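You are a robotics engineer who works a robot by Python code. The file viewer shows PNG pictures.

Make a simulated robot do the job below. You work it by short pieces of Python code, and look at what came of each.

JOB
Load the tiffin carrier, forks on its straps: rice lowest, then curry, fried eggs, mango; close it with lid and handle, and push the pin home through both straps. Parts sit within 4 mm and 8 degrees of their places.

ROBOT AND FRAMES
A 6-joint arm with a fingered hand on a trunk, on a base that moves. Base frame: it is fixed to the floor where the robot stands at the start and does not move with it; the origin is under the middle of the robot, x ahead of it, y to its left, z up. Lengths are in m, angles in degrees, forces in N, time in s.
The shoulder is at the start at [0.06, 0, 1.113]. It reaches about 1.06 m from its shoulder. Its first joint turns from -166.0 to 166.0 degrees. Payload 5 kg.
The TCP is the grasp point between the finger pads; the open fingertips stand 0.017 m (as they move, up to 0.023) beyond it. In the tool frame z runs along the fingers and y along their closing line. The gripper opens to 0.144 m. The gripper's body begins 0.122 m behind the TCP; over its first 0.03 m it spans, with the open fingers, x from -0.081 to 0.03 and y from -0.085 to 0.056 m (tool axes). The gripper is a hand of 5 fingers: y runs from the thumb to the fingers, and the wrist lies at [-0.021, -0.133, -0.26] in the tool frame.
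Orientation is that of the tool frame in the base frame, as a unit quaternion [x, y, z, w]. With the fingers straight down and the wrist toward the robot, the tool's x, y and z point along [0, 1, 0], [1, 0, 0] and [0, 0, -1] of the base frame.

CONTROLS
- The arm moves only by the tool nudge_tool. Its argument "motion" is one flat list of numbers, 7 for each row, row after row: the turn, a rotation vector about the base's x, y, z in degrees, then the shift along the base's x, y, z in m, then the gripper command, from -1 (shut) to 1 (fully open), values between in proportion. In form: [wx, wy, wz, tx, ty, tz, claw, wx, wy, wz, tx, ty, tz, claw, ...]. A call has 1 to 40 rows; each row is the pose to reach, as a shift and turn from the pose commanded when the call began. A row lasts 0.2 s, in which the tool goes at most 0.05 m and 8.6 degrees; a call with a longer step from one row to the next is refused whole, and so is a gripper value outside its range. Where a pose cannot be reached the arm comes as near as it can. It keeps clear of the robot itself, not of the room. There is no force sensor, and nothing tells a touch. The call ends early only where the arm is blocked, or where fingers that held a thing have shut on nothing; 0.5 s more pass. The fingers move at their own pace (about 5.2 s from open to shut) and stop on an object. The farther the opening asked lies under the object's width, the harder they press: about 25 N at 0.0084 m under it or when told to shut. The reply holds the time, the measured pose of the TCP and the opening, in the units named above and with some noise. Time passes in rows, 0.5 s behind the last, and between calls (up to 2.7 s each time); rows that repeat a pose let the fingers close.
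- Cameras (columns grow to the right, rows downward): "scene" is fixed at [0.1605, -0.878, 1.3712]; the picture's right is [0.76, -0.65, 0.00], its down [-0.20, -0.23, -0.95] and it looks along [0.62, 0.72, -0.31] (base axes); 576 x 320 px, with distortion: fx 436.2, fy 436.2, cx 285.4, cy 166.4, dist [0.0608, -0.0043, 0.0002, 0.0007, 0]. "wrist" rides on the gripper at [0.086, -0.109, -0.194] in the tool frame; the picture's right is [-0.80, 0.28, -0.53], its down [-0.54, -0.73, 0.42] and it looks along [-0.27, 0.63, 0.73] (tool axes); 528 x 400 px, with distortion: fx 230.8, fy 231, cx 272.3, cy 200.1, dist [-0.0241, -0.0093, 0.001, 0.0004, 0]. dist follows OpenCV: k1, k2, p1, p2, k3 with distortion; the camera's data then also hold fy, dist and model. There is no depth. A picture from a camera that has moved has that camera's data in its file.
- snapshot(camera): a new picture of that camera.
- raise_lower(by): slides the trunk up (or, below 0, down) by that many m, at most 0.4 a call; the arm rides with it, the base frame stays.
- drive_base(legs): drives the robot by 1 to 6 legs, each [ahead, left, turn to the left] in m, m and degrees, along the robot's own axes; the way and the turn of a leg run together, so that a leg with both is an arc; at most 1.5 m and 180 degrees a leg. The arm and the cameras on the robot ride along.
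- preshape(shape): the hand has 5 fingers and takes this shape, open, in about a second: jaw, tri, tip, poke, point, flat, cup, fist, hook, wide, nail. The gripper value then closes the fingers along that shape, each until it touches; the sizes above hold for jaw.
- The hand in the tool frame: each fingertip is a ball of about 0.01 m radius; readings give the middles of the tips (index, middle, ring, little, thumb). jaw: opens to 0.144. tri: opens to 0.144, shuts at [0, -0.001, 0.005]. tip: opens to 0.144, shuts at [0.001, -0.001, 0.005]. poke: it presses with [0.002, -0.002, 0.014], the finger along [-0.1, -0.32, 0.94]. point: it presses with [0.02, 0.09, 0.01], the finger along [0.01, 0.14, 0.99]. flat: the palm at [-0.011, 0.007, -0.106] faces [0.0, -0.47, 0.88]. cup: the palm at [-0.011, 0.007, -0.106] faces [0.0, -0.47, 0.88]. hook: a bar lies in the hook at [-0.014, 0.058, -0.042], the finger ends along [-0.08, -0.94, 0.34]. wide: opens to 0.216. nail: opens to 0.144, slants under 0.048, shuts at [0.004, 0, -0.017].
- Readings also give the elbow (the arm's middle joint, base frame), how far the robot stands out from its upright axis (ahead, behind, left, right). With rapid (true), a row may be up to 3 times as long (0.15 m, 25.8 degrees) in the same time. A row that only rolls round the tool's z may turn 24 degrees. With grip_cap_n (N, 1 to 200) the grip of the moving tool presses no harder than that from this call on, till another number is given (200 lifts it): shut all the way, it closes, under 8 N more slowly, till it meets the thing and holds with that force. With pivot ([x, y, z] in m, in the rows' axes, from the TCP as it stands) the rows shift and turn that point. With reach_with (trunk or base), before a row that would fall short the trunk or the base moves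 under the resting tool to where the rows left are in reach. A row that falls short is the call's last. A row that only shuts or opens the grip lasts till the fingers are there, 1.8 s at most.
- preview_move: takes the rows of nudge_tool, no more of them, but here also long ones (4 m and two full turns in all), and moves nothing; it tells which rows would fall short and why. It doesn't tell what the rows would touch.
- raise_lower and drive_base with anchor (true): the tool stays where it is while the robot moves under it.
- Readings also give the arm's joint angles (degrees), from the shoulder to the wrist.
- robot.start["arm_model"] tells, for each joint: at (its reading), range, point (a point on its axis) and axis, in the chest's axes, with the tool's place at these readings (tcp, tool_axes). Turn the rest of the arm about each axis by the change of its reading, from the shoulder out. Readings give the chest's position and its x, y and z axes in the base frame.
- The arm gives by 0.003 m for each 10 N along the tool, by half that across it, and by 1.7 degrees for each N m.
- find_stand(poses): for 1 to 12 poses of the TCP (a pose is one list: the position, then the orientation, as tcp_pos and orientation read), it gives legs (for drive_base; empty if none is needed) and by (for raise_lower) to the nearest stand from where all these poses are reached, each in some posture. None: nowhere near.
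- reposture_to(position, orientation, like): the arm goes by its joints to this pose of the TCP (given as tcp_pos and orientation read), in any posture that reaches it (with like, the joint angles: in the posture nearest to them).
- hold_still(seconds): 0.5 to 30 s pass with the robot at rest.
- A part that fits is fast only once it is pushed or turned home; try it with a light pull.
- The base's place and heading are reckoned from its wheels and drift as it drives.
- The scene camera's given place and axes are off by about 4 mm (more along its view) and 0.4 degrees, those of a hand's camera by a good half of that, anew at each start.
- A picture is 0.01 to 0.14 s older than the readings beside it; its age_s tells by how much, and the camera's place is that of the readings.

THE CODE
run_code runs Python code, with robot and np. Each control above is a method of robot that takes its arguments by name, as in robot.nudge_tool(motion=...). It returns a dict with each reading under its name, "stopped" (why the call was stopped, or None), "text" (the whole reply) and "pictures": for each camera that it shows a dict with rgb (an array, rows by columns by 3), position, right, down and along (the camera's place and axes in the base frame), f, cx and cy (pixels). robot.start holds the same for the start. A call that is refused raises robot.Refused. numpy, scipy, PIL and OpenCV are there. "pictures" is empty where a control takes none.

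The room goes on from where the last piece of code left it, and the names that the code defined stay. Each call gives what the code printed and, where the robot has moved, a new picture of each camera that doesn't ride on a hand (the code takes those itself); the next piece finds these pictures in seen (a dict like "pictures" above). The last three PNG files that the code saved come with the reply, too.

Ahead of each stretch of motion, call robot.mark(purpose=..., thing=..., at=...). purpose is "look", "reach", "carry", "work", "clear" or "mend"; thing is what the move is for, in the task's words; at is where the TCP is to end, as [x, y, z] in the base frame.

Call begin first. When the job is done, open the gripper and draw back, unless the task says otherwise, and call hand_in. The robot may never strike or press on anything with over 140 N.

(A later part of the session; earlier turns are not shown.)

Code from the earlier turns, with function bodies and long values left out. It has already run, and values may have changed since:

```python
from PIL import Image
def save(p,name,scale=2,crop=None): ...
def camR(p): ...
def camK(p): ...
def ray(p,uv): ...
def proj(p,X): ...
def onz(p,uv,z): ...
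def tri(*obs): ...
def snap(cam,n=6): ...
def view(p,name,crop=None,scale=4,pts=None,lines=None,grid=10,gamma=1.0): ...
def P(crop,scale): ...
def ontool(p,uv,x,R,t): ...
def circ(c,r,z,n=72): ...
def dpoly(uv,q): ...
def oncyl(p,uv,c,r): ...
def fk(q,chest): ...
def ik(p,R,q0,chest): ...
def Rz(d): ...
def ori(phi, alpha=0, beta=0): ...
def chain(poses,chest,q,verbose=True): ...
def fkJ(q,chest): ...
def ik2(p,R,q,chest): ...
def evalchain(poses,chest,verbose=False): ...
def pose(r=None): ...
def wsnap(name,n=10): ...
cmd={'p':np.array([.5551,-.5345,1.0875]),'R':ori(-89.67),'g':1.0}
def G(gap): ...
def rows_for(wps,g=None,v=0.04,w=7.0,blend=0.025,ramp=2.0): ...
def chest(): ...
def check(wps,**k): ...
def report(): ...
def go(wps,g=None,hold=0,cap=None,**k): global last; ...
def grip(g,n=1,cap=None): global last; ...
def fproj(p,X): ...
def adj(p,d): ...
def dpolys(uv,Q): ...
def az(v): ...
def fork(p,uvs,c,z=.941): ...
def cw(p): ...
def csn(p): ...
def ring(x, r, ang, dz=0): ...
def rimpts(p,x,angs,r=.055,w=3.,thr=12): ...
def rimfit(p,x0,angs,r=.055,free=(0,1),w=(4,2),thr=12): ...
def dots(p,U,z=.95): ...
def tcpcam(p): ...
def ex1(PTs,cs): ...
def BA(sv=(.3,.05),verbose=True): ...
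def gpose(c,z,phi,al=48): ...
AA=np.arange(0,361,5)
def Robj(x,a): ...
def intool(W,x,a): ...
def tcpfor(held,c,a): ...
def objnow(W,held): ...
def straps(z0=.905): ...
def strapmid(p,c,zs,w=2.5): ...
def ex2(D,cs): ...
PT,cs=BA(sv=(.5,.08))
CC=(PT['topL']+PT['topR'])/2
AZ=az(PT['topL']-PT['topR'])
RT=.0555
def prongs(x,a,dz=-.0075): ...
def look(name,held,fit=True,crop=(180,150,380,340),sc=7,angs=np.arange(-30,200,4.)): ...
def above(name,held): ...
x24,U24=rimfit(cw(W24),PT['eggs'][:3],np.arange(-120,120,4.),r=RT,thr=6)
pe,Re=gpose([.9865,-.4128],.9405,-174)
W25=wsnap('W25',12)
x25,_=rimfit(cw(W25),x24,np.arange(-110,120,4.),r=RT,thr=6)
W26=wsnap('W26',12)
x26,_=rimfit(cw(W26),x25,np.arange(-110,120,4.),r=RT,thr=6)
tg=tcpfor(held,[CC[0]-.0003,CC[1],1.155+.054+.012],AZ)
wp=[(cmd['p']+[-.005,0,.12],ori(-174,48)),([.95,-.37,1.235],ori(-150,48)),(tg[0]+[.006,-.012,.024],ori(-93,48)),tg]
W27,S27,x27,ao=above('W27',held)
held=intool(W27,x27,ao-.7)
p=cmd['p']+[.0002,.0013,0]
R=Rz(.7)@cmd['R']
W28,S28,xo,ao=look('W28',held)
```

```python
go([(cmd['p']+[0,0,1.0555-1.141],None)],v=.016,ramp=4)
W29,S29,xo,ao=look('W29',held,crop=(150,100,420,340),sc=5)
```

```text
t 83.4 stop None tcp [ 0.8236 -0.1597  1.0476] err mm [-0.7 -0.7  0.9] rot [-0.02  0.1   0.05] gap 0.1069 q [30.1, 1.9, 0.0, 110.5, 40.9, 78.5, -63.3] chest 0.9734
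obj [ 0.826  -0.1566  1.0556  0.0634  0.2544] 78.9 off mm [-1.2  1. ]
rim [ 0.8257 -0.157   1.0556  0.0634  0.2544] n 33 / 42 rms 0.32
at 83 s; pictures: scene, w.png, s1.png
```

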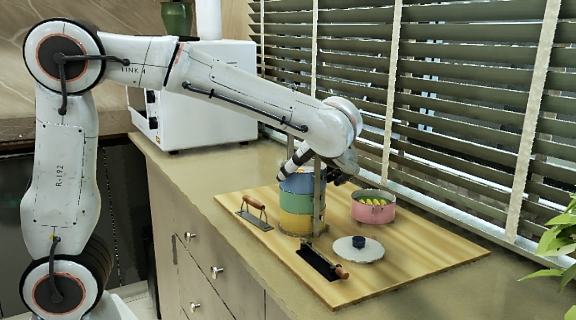

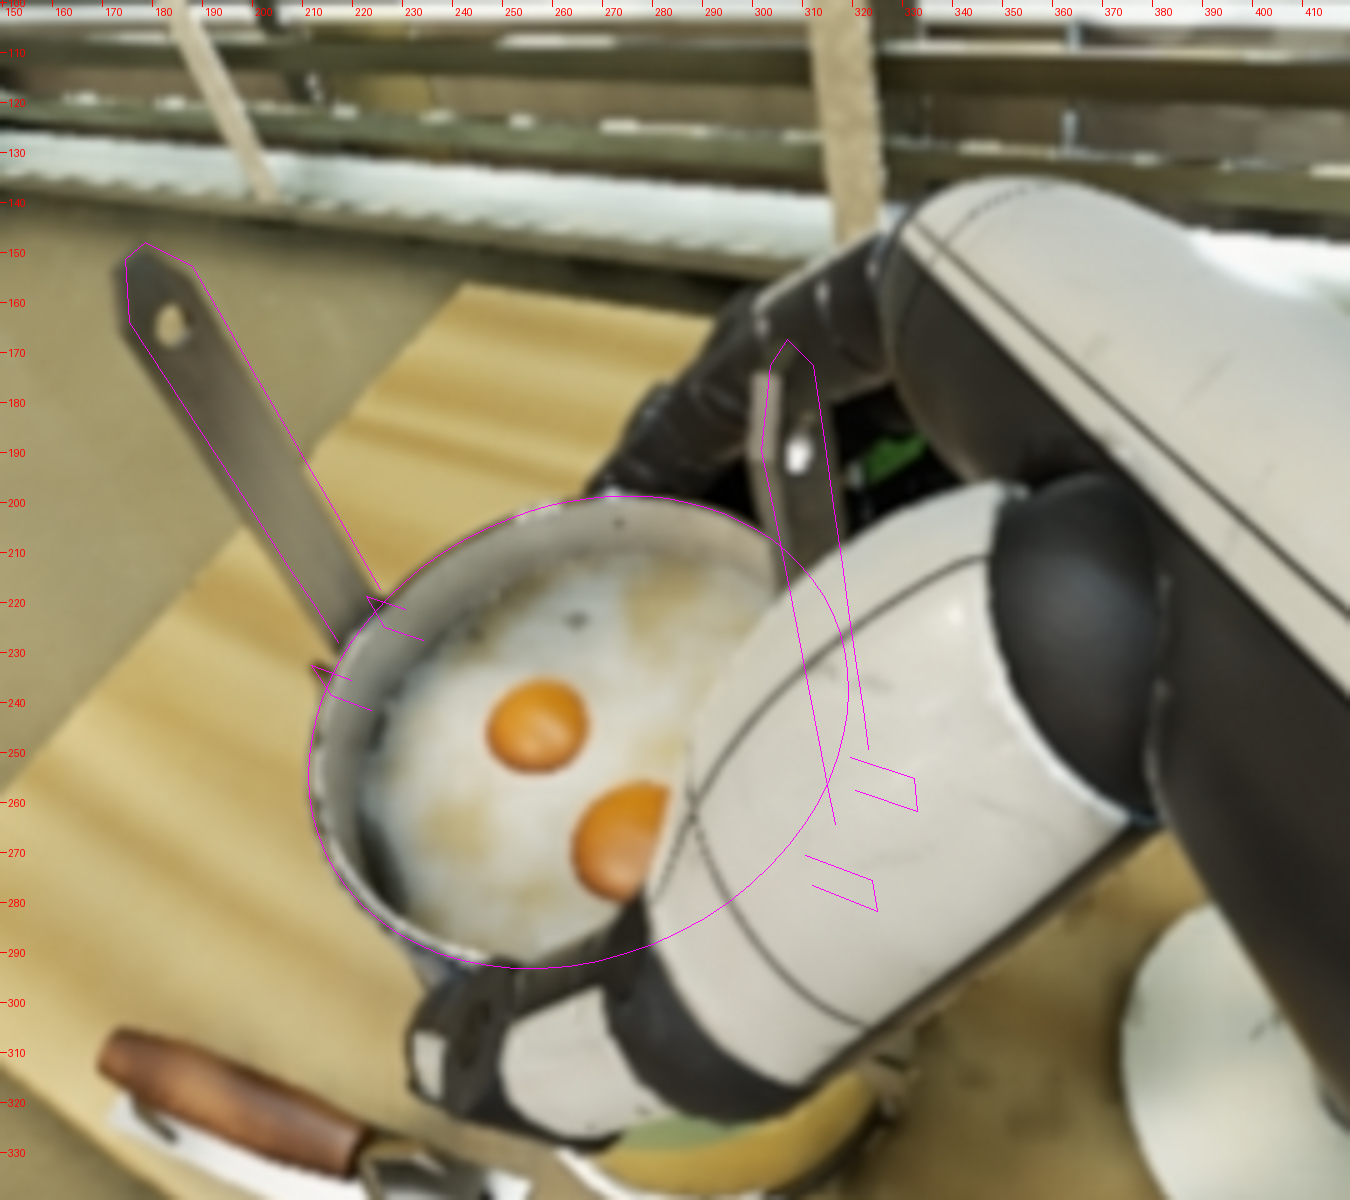

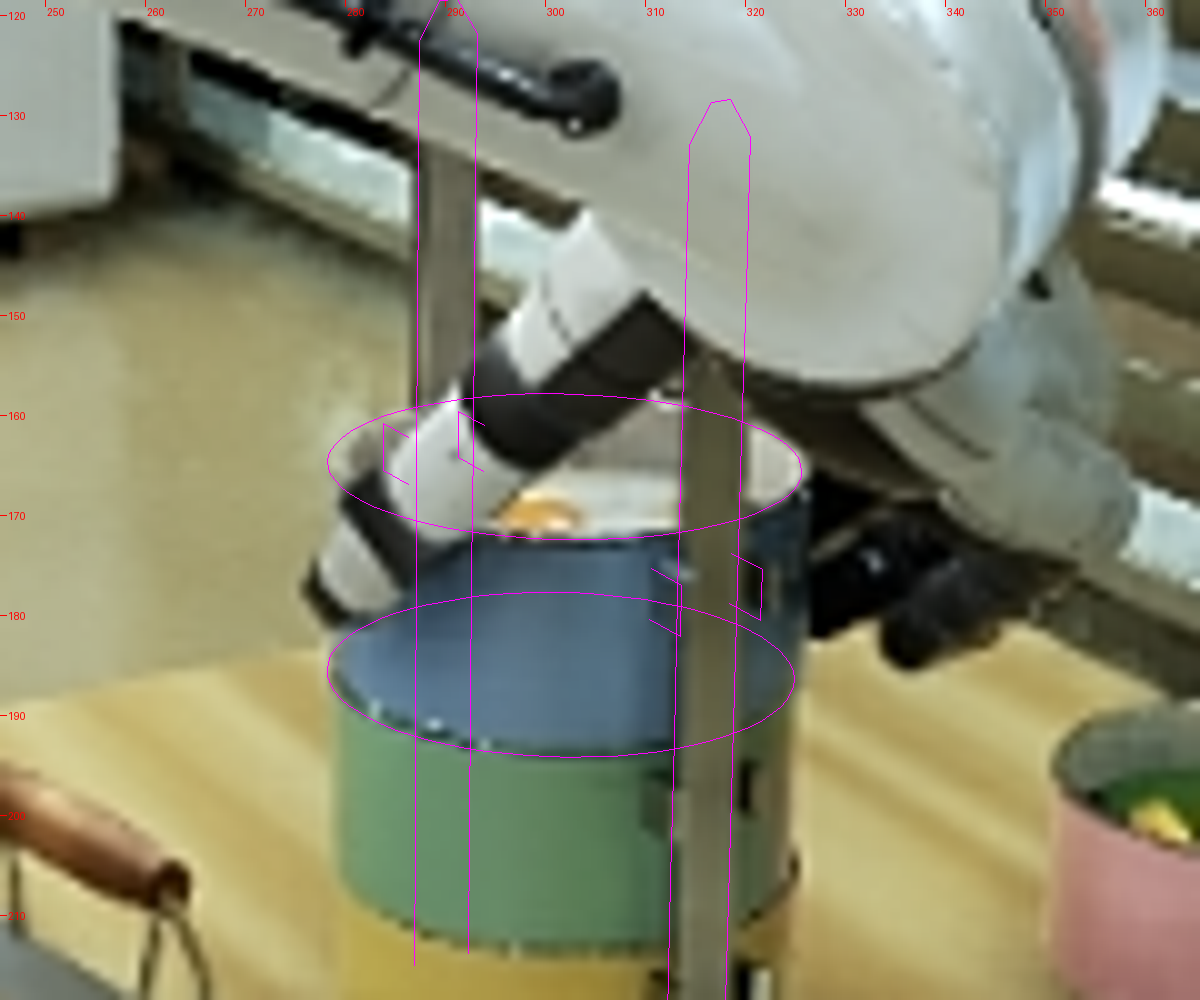

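```python
robot.mark(purpose='clear',thing='fried eggs tin',at=(cmd['p']+[0,-.015,.18]).tolist())
grip(G(.138),1)
W30=wsnap('W30'); rimfit(cw(W30),[*CC[:2],1.056],np.arange(-30,200,4.),r=RT,thr=6)
for phi,al in [(-121,48),(-117,48),(-112,48),(-105,48),(-105,35),(-95,35),(-129,0),(-150,0)]:
    pm,Rm=gpose(PT['mango'],.9405,phi,al)
    wp=[(cmd['p']+[-.001,-.012,.06],None),([.823,-.176,1.23],None),([.995,-.235,1.22],Rm),(pm+[-.005,-.008,.1],Rm),(pm,Rm)]
    print(phi,al,end=' '); check(wp,blend=.02)
```

```text
t 84.9 stop None tcp [ 0.8236 -0.1594  1.0471] err mm [-0.7 -0.4  0.4] rot [-0.02  0.1   0.05] gap 0.1377 q [30.1, 1.9, 0.0, 110.5, 40.9, 78.5, -63.2] chest 0.9734
[[0.0088, 0.0762, 0.0069], [-0.0162, 0.0793, 0.006], [-0.0391, 0.0802, 0.0006], [-0.0609, 0.0783, -0.0266], [-0.0003, -0.0792, 0.0046]]
rim [ 0.8256 -0.1571  1.056   0.      0.    ] n 30 / 35 rms 0.29
-121 48 rows 19 err,dq [0.1968 9.4713] j5,lim,arm,cam [34.3603 37.3686  0.1152  0.0623] q [ 22.  19. 105.  74.  34. -49.]
-117 48 rows 19 err,dq [0.1634 8.1093] j5,lim,arm,cam [39.5492 37.3652  0.1279  0.0696] q [ 23.  21. 102.  69.  40. -51.]
-112 48 rows 19 err,dq [0.1351 6.6152] j5,lim,arm,cam [45.9543 37.3652  0.1435  0.0799] q [ 25.  23.  98.  64.  46. -52.]
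-105 48 rows 19 err,dq [0.1137 5.5214] j5,lim,arm,cam [54.8211 37.3653  0.1436  0.0959] q [ 26.  27.  92.  57.  55. -55.]
-105 35 rows 19 err,dq [0.1459 6.8345] j5,lim,arm,cam [46.1468 37.3643  0.1284  0.0795] q [ 22.  24.  91.  43.  46. -43.]
-95 35 rows 19 err,dq [0.1135 9.8785] j5,lim,arm,cam [58.3022 37.3644  0.1436  0.092 ] q [ 24.  29.  83.  39.  58. -52.]
-129 0 rows 23 err,dq [ 0.155 11.075] j5,lim,arm,cam [55.0822 33.2988  0.0876  0.1375] q [  2.  24.  82. -45.  55.  39.]
-150 0 rows 25 err,dq [480.5918  38.0746] j5,lim,arm,cam [79.5775  0.      0.039   0.1442] q [   0.   93.    2. -128.  164.  -70.]
at 85 s; pictures: scene
```

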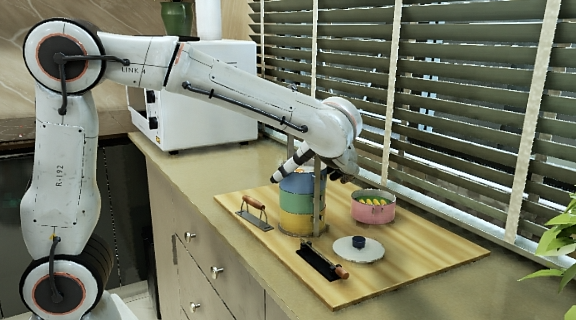

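```python
pm,Rm=gpose(PT['mango'],.9405,-114)
robot.mark(purpose='reach',thing='mango tin',at=pm.tolist())
wp=[(cmd['p']+[-.001,-.012,.06],None),([.823,-.176,1.228],None),([1.0,-.237,1.22],Rm),(pm+[-.004,-.008,.065],Rm)]
check(wp,blend=.018); go(wp,g=G(.135),blend=.018)
W31=wsnap('W31',12)
x31,U31=rimfit(cw(W31),PT['mango'][:3],np.arange(-60,180,4.),r=RT,thr=6)
view(cw(W31),'w.png',(180,150,340,340),7,lines=[ring(x31,RT,AA)]+prongs(x31,51))
```

```text
rows 17 err,dq [0.1414 7.2601] j5,lim,arm,cam [47.2318 37.3887  0.1437  0.0915] q [ 25.  18.  96.  55.  47. -41.]
t 89.4 stop None tcp [ 1.0035 -0.2382  1.0085] err mm [-1.3  0.1  0.3] rot [-0.02 -0.01  0.16] gap 0.1357 q [25.1, 18.1, 0.0, 95.7, 55.1, 47.2, -40.7] chest 0.9734
rim [ 1.0084 -0.2278  0.9515  0.      0.    ] n 14 / 14 rms 0.08
at 89 s; pictures: scene, w.png
```

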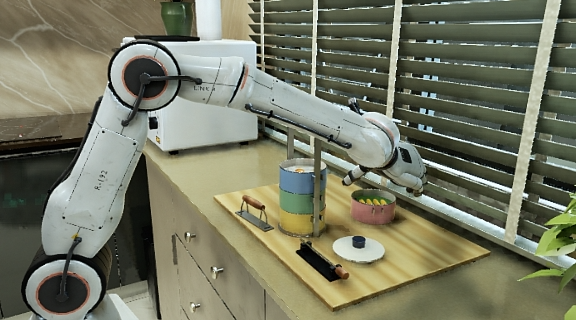

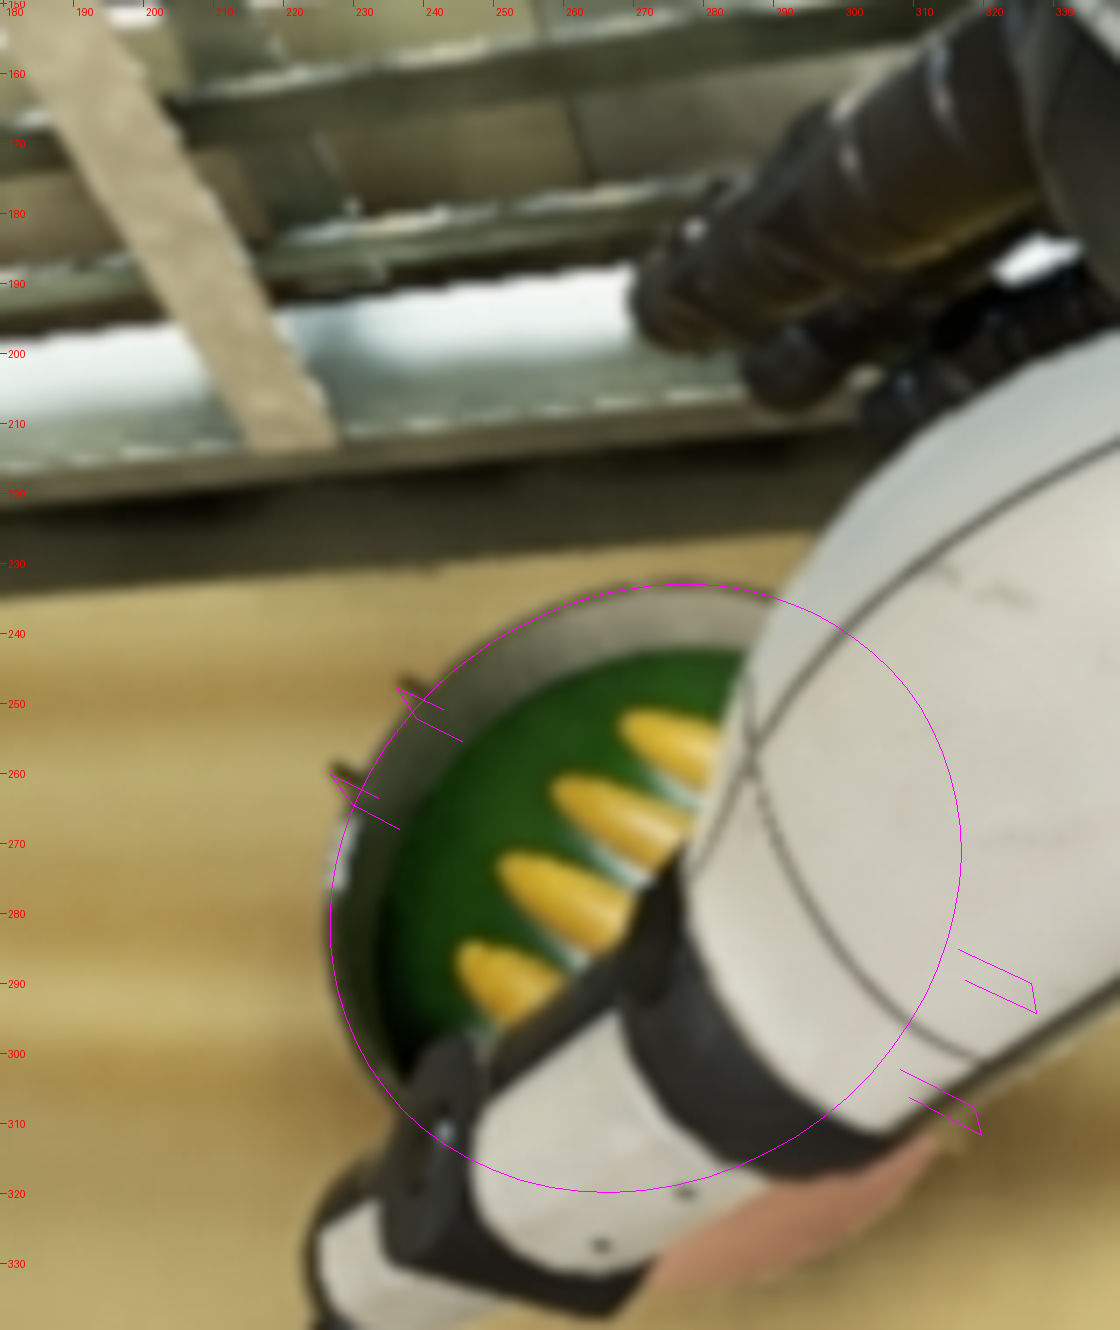

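```python
pm,Rm=gpose([1.0092,-.2277],.9405,-114)
go([(pm,Rm)],v=.02)
W32=wsnap('W32',12); x32,_=rimfit(cw(W32),x31,np.arange(-60,180,4.),r=RT,thr=6); print(tcpcam(W32)[0]-pm)
grip(G(.101),1,cap=20)
W33=wsnap('W33',12); x33,_=rimfit(cw(W33),x32,np.arange(-60,180,4.),r=RT,thr=6)
view(cw(W32),'w1.png',(195,175,325,325),8,lines=[ring(x32,RT,AA)]+prongs(x32,50)); view(cw(W33),'w.png',(195,175,325,325),8,lines=[ring(x33,RT,AA)]+prongs(x33,50))
```

```text
t 91.0 stop None tcp [ 1.0081 -0.2292  0.9418] err mm [ 0.1  1.2 -1.4] rot [-0.02 -0.01  0.16] gap 0.1357 q [24.3, 22.2, 0.0, 99.8, 65.9, 43.5, -51.7] chest 0.9734
rim [ 1.0089 -0.2268  0.9515  0.      0.    ] n 19 / 21 rms 0.21
[0.0003 0.0006 0.0001]
t 92.5 stop None tcp [ 1.0082 -0.2292  0.9421] err mm [ 0.2  1.2 -1.1] rot [-0.22  0.11  0.17] gap 0.1067 q [24.2, 22.2, 0.0, 99.7, 65.8, 43.5, -51.5] chest 0.9734
[[0.0079, 0.0652, 0.0066], [-0.016, 0.0648, 0.0058], [-0.0387, 0.0595, 0.0003], [-0.0592, 0.0613, -0.018], [-0.0001, -0.0625, 0.0052]]
rim [ 1.0115 -0.228   0.9515  0.      0.    ] n 21 / 24 rms 0.27
at 92 s; pictures: scene, w1.png, w.png
```

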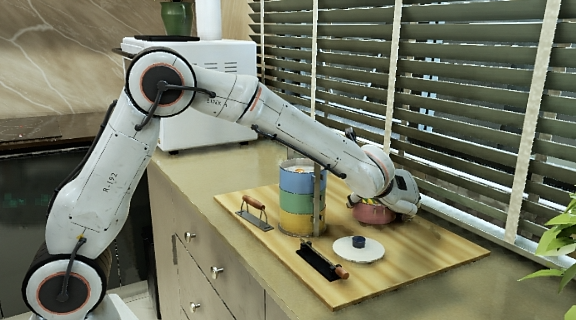

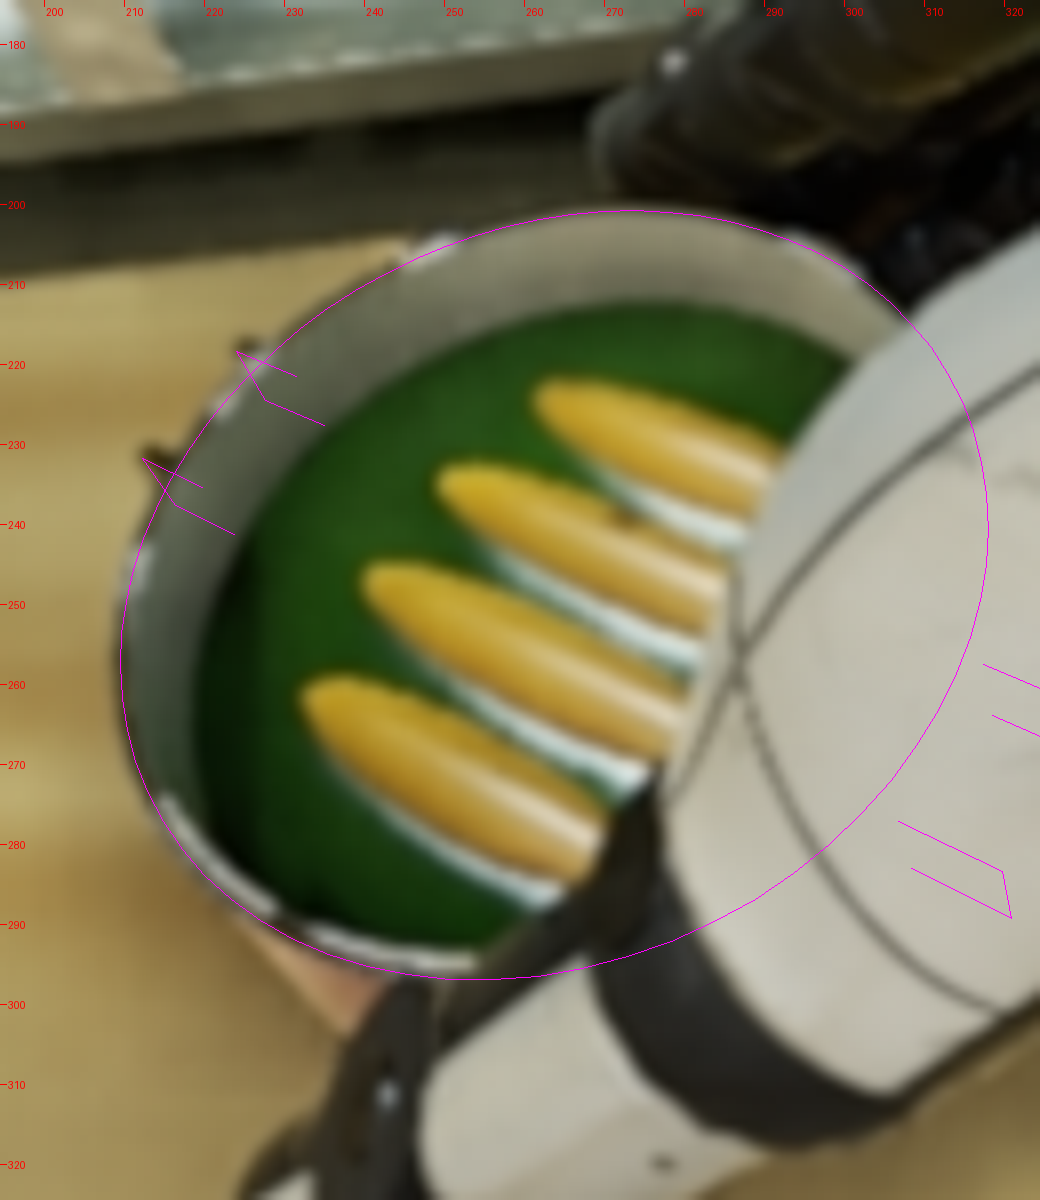

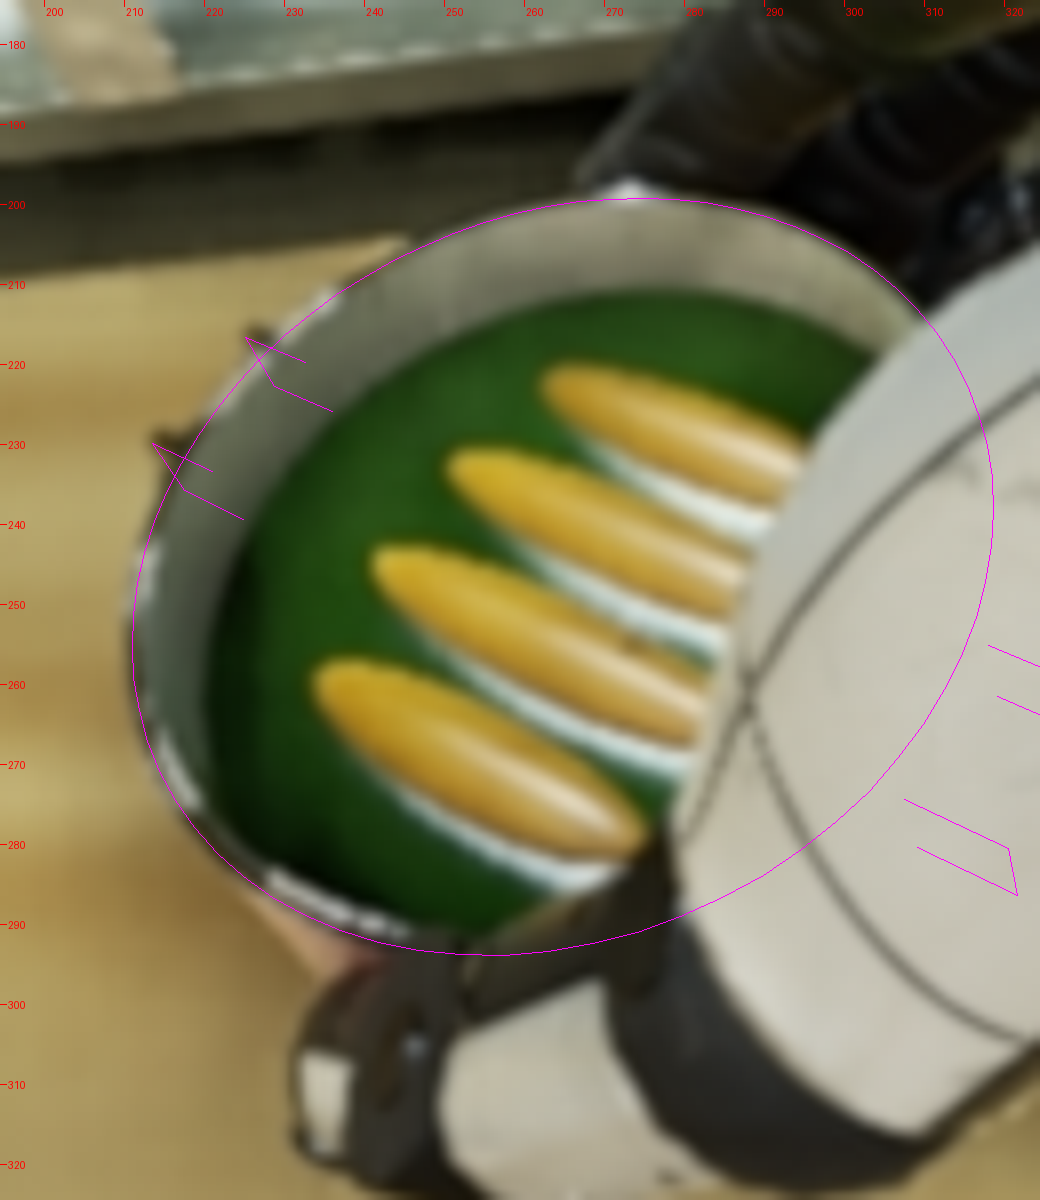

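```python
held=intool(W33,x33,49.5); print(held[0])
tg=tcpfor(held,[CC[0]-.0003,CC[1]+.0003,1.155+.054+.012],AZ)
robot.mark(purpose='carry',thing='mango tin',at=tcpfor(held,[*CC[:2],1.106],AZ)[0].tolist())
wp=[(cmd['p']+[0,0,.12],None),([.99,-.225,1.24],ori(-105,48)),(tg[0]+[.012,-.004,.024],ori(-87,48)),tg]
check(wp,w=6); go(wp,w=6,ramp=3)
W34,S34,x34,ao=above('W34',held); print(cmd['p'])
```

```text
[ 0.0078  0.0021 -0.0031]
rows 15 err,dq [0.0819 6.7598] j5,lim,arm,cam [43.7465 47.5315  0.1373  0.0755] q [ 30.   3.  86.  27.  99. -53.]
t 96.2 stop None tcp [ 0.8255 -0.1618  1.2148] err mm [ 0.4 -1.4  1.7] rot [-0.09  0.01 -0.  ] gap 0.1068 q [30.1, 2.7, 0.0, 85.9, 26.6, 98.6, -52.2] chest 0.9734
[ 0.827  -0.1585  1.2215 -0.1483  0.0861] 78.87817146489064
rim [ 0.8269 -0.1581  1.2215 -0.1483  0.0861] n 17 / 21 rms 0.22
off mm [-0.3211 -0.4483]
[ 0.8251 -0.1604  1.2131]
at 96 s; pictures: scene, w.png, s1.png
```

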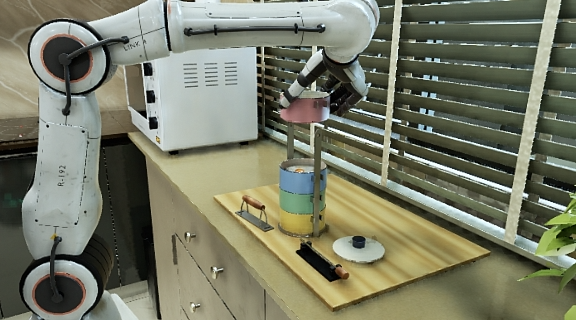

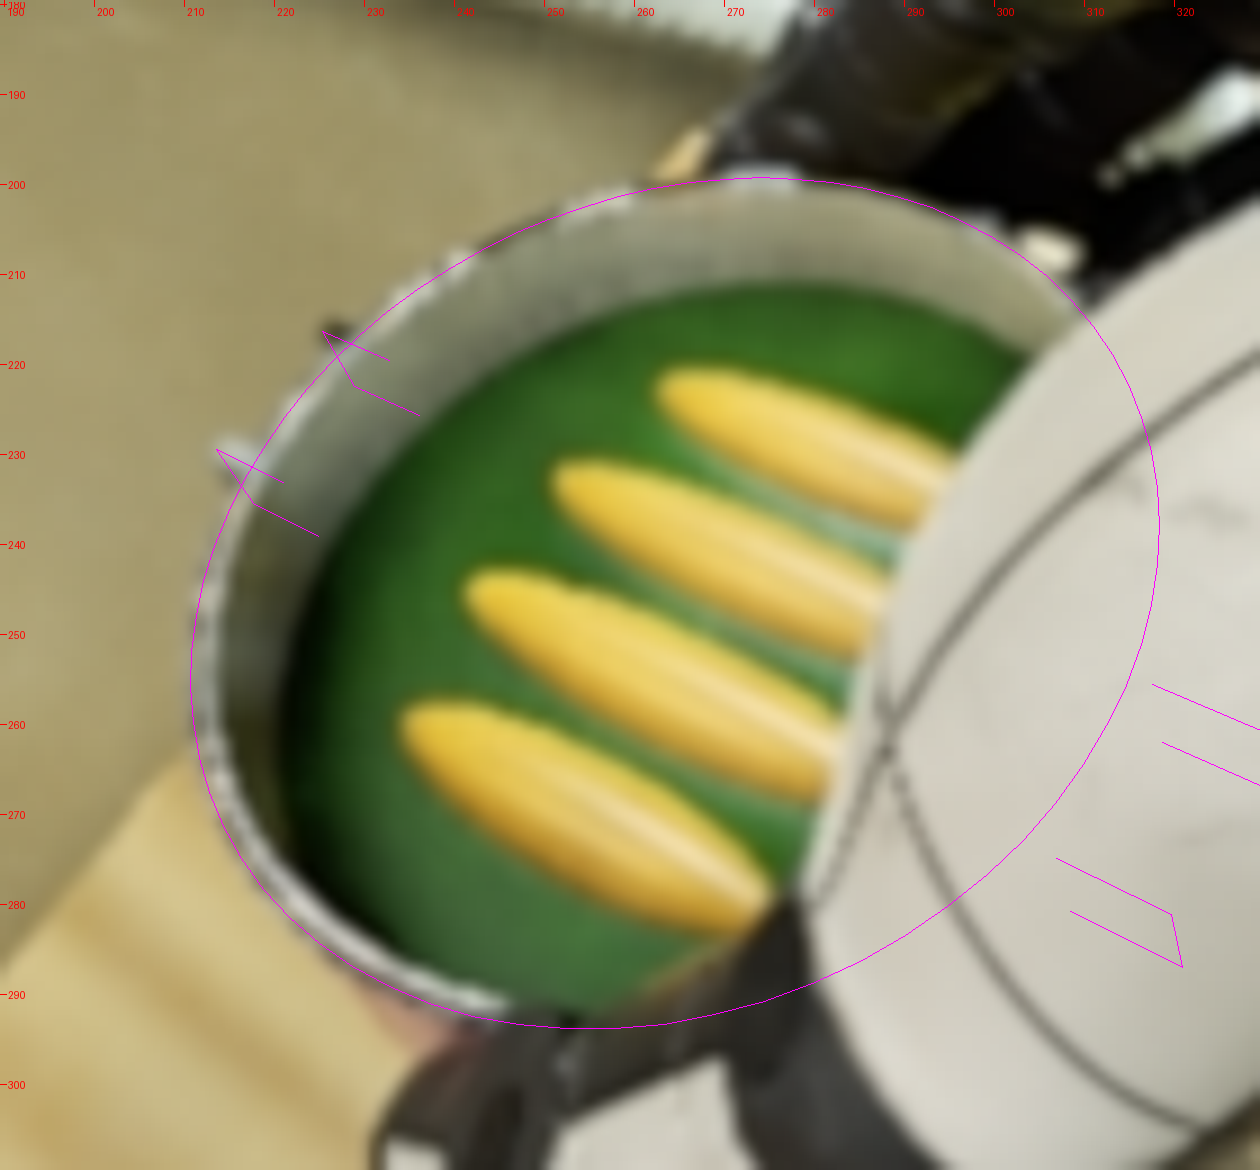

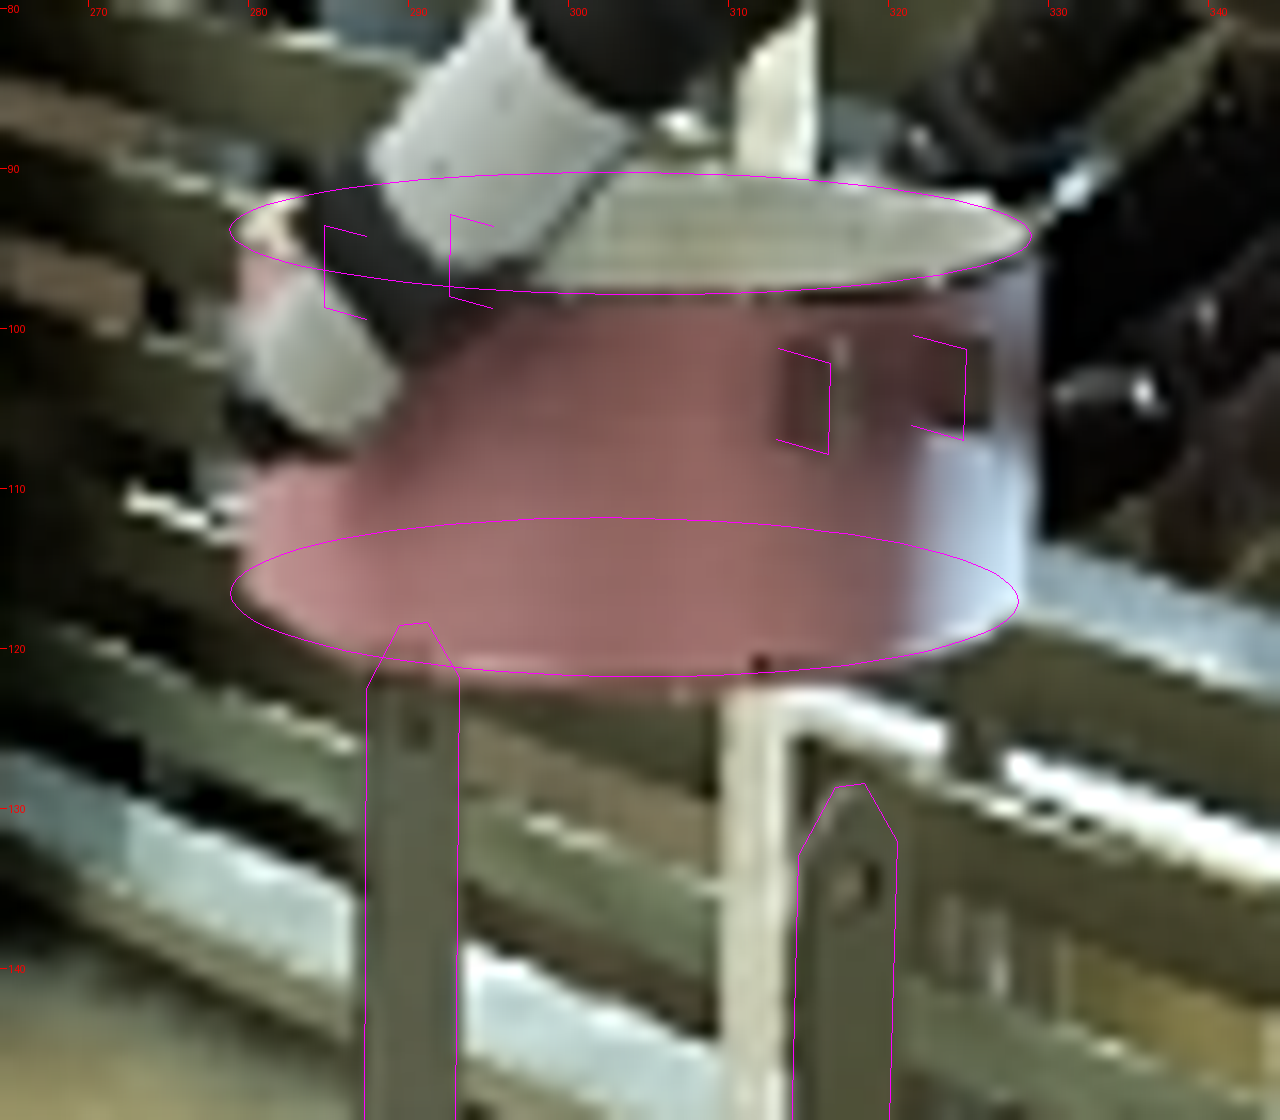

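```python
p=cmd['p']+[-.0009,.001,0]
go([(p-[0,0,.004],None),(p-[0,0,.08],None)],v=.009,blend=.002)
W35,S35,xo,ao=look('W35',held)
```

```text
t 98.7 stop None tcp [ 0.8248 -0.1584  1.1332] err mm [0.6 1.  0.1] rot [-0.09  0.01 -0.  ] gap 0.1068 q [30.1, 2.2, 0.0, 97.7, 31.8, 90.8, -58.5] chest 0.9734
obj [ 0.8266 -0.155   1.1395 -0.0944  0.0477] 78.92 off mm [-0.6  2.6]
rim [ 0.8269 -0.1539  1.1395 -0.0944  0.0477] n 15 / 21 rms 0.35
at 99 s; pictures: scene, w.png, s1.png
```

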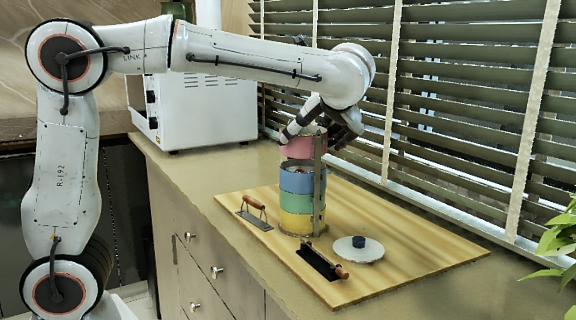

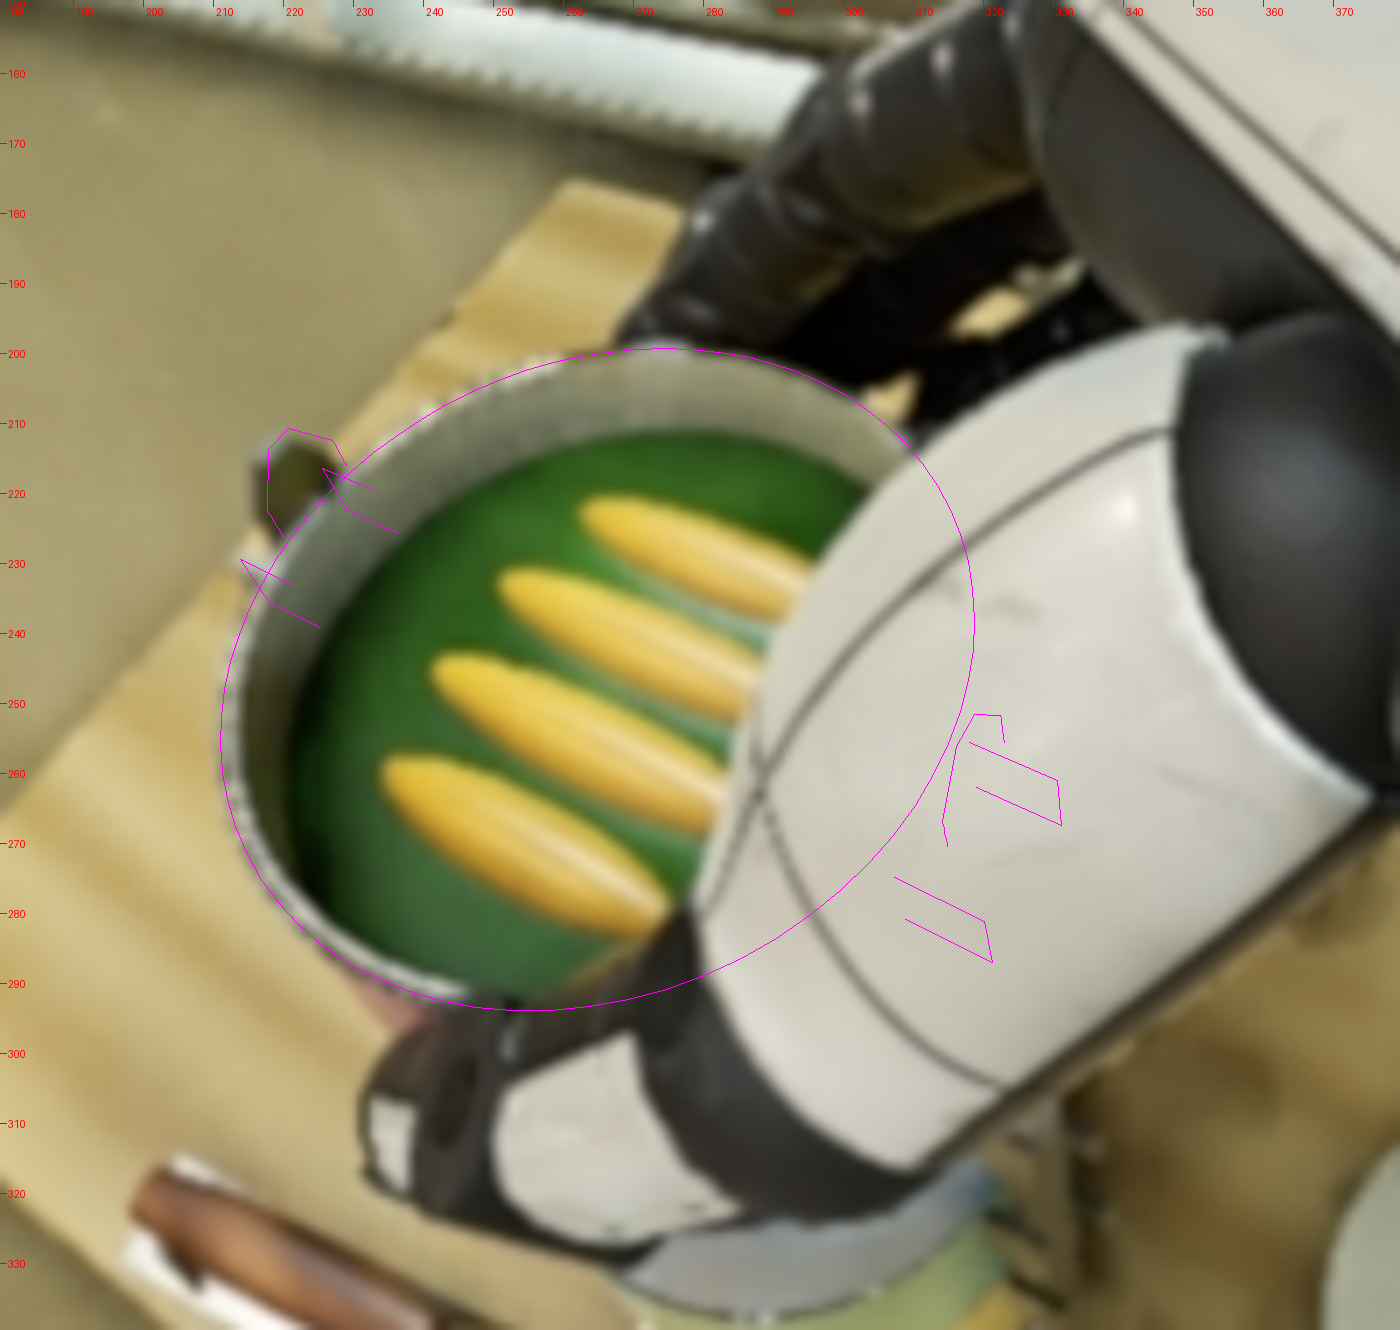

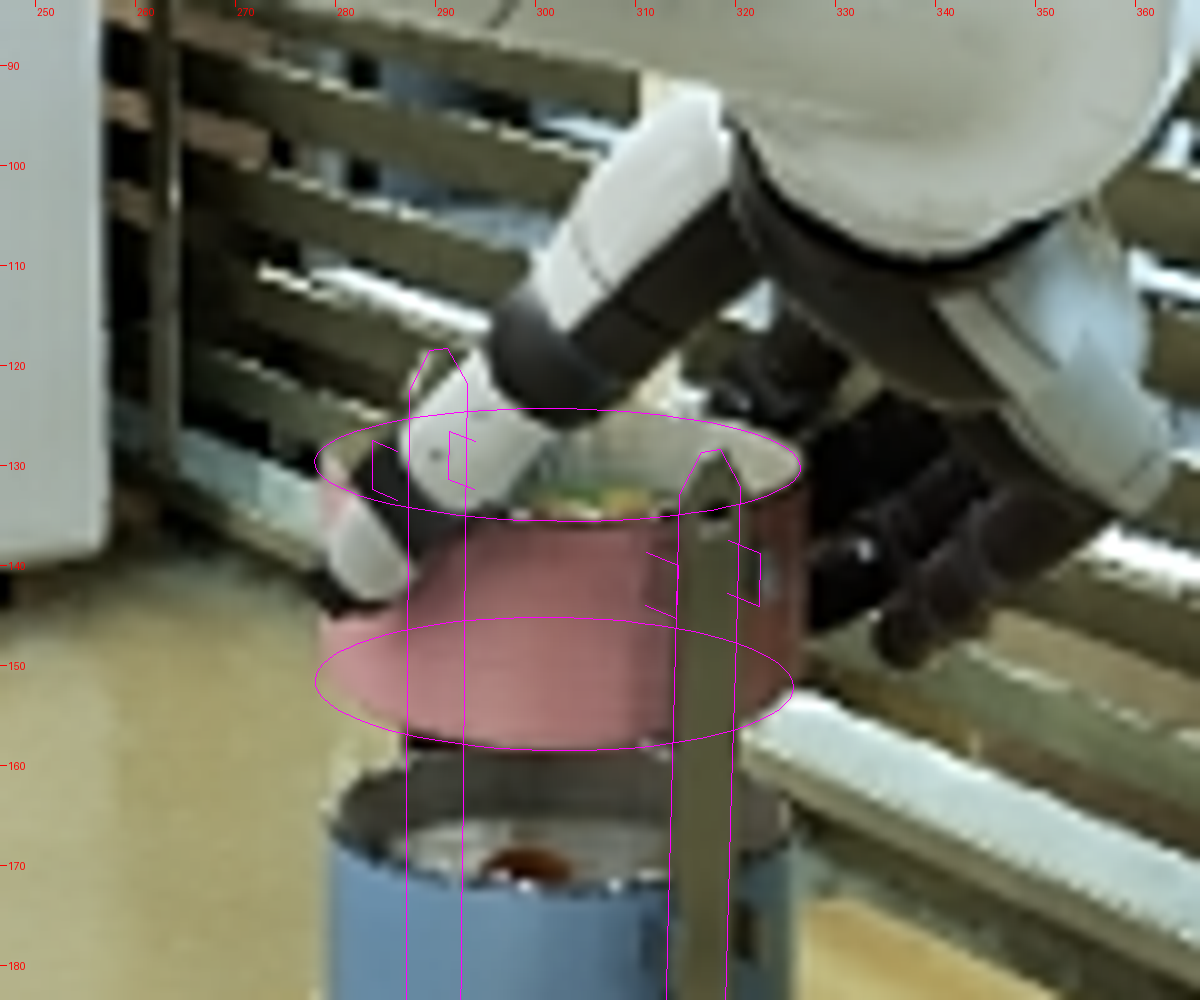

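```python
go([(cmd['p']+[0,-.0005,-.0362],None)],v=.012,ramp=3)
W36=wsnap('W36'); print(objnow(W36,held))
robot.mark(purpose='clear',thing='mango tin',at=(cmd['p']+[0,-.12,.06]).tolist())
grip(G(.135),1)
W37,S37,xo,ao=look('W37',held,crop=(150,100,420,340),sc=5)
def tile(items,name,cols=3):
    ims=[]
    for p,c,half,sc,kw in items:
        u=fproj(p,np.array(c))[0]; view(p,'t.png',(u[0]-half,u[1]-half,u[0]+half,u[1]+half),sc,**kw); ims.append(Image.open('t.png').copy())
    w=max(i.width for i in ims); h=max(i.height for i in ims); M=Image.new('RGB',(w*cols,h*(-(-len(ims)//cols))))
    for k,i in enumerate(ims): M.paste(i,(w*(k%cols),h*(k//cols)))
    import os; os.remove('t.png'); M.save(name)
LC=np.array([.8386,-.3267])
def lidl(c,z0=0): return [circ(c,.0145,.9265+z0),circ(c,.0145,.909+z0),circ(c,.056,.904+z0)]
tile([(p,[*LC,.91],h,250/h,dict(lines=lidl(LC))) for p,h in [(cs['S0'],32),(cs['W1'],32),(cs['W2'],30),(cs['W11'],42),(cs['W9'],42),(cs['W3'],32)]],'w1.png')
```

```text
t 100.3 stop None tcp [ 0.8248 -0.1592  1.0976] err mm [0.6 0.7 0.7] rot [-0.09  0.01 -0.  ] gap 0.1068 q [30.1, 3.0, 0.0, 101.7, 34.2, 87.6, -61.6] chest 0.9734
(array([ 0.8277, -0.1571,  1.105 , -0.1119, -0.0249]), np.float64(78.89988625391499))
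t 101.6 stop None tcp [ 0.8243 -0.1601  1.0975] err mm [ 0.1 -0.2  0.6] rot [-0.09  0.01 -0.  ] gap 0.135 q [30.2, 3.0, 0.0, 101.8, 34.2, 87.6, -61.7] chest 0.9734
[[0.0089, 0.0774, 0.0062], [-0.0163, 0.0766, 0.0062], [-0.0395, 0.0776, 0.0], [-0.0608, 0.0721, -0.0228], [0.0003, -0.0782, 0.004]]
obj [ 0.8275 -0.1569  1.1047 -0.093   0.0968] 78.82 off mm [0.3 0.8]
rim [ 0.8278 -0.1556  1.1047 -0.093   0.0968] n 29 / 31 rms 0.33
at 102 s; pictures: scene, w.png, s1.png, w1.png
```

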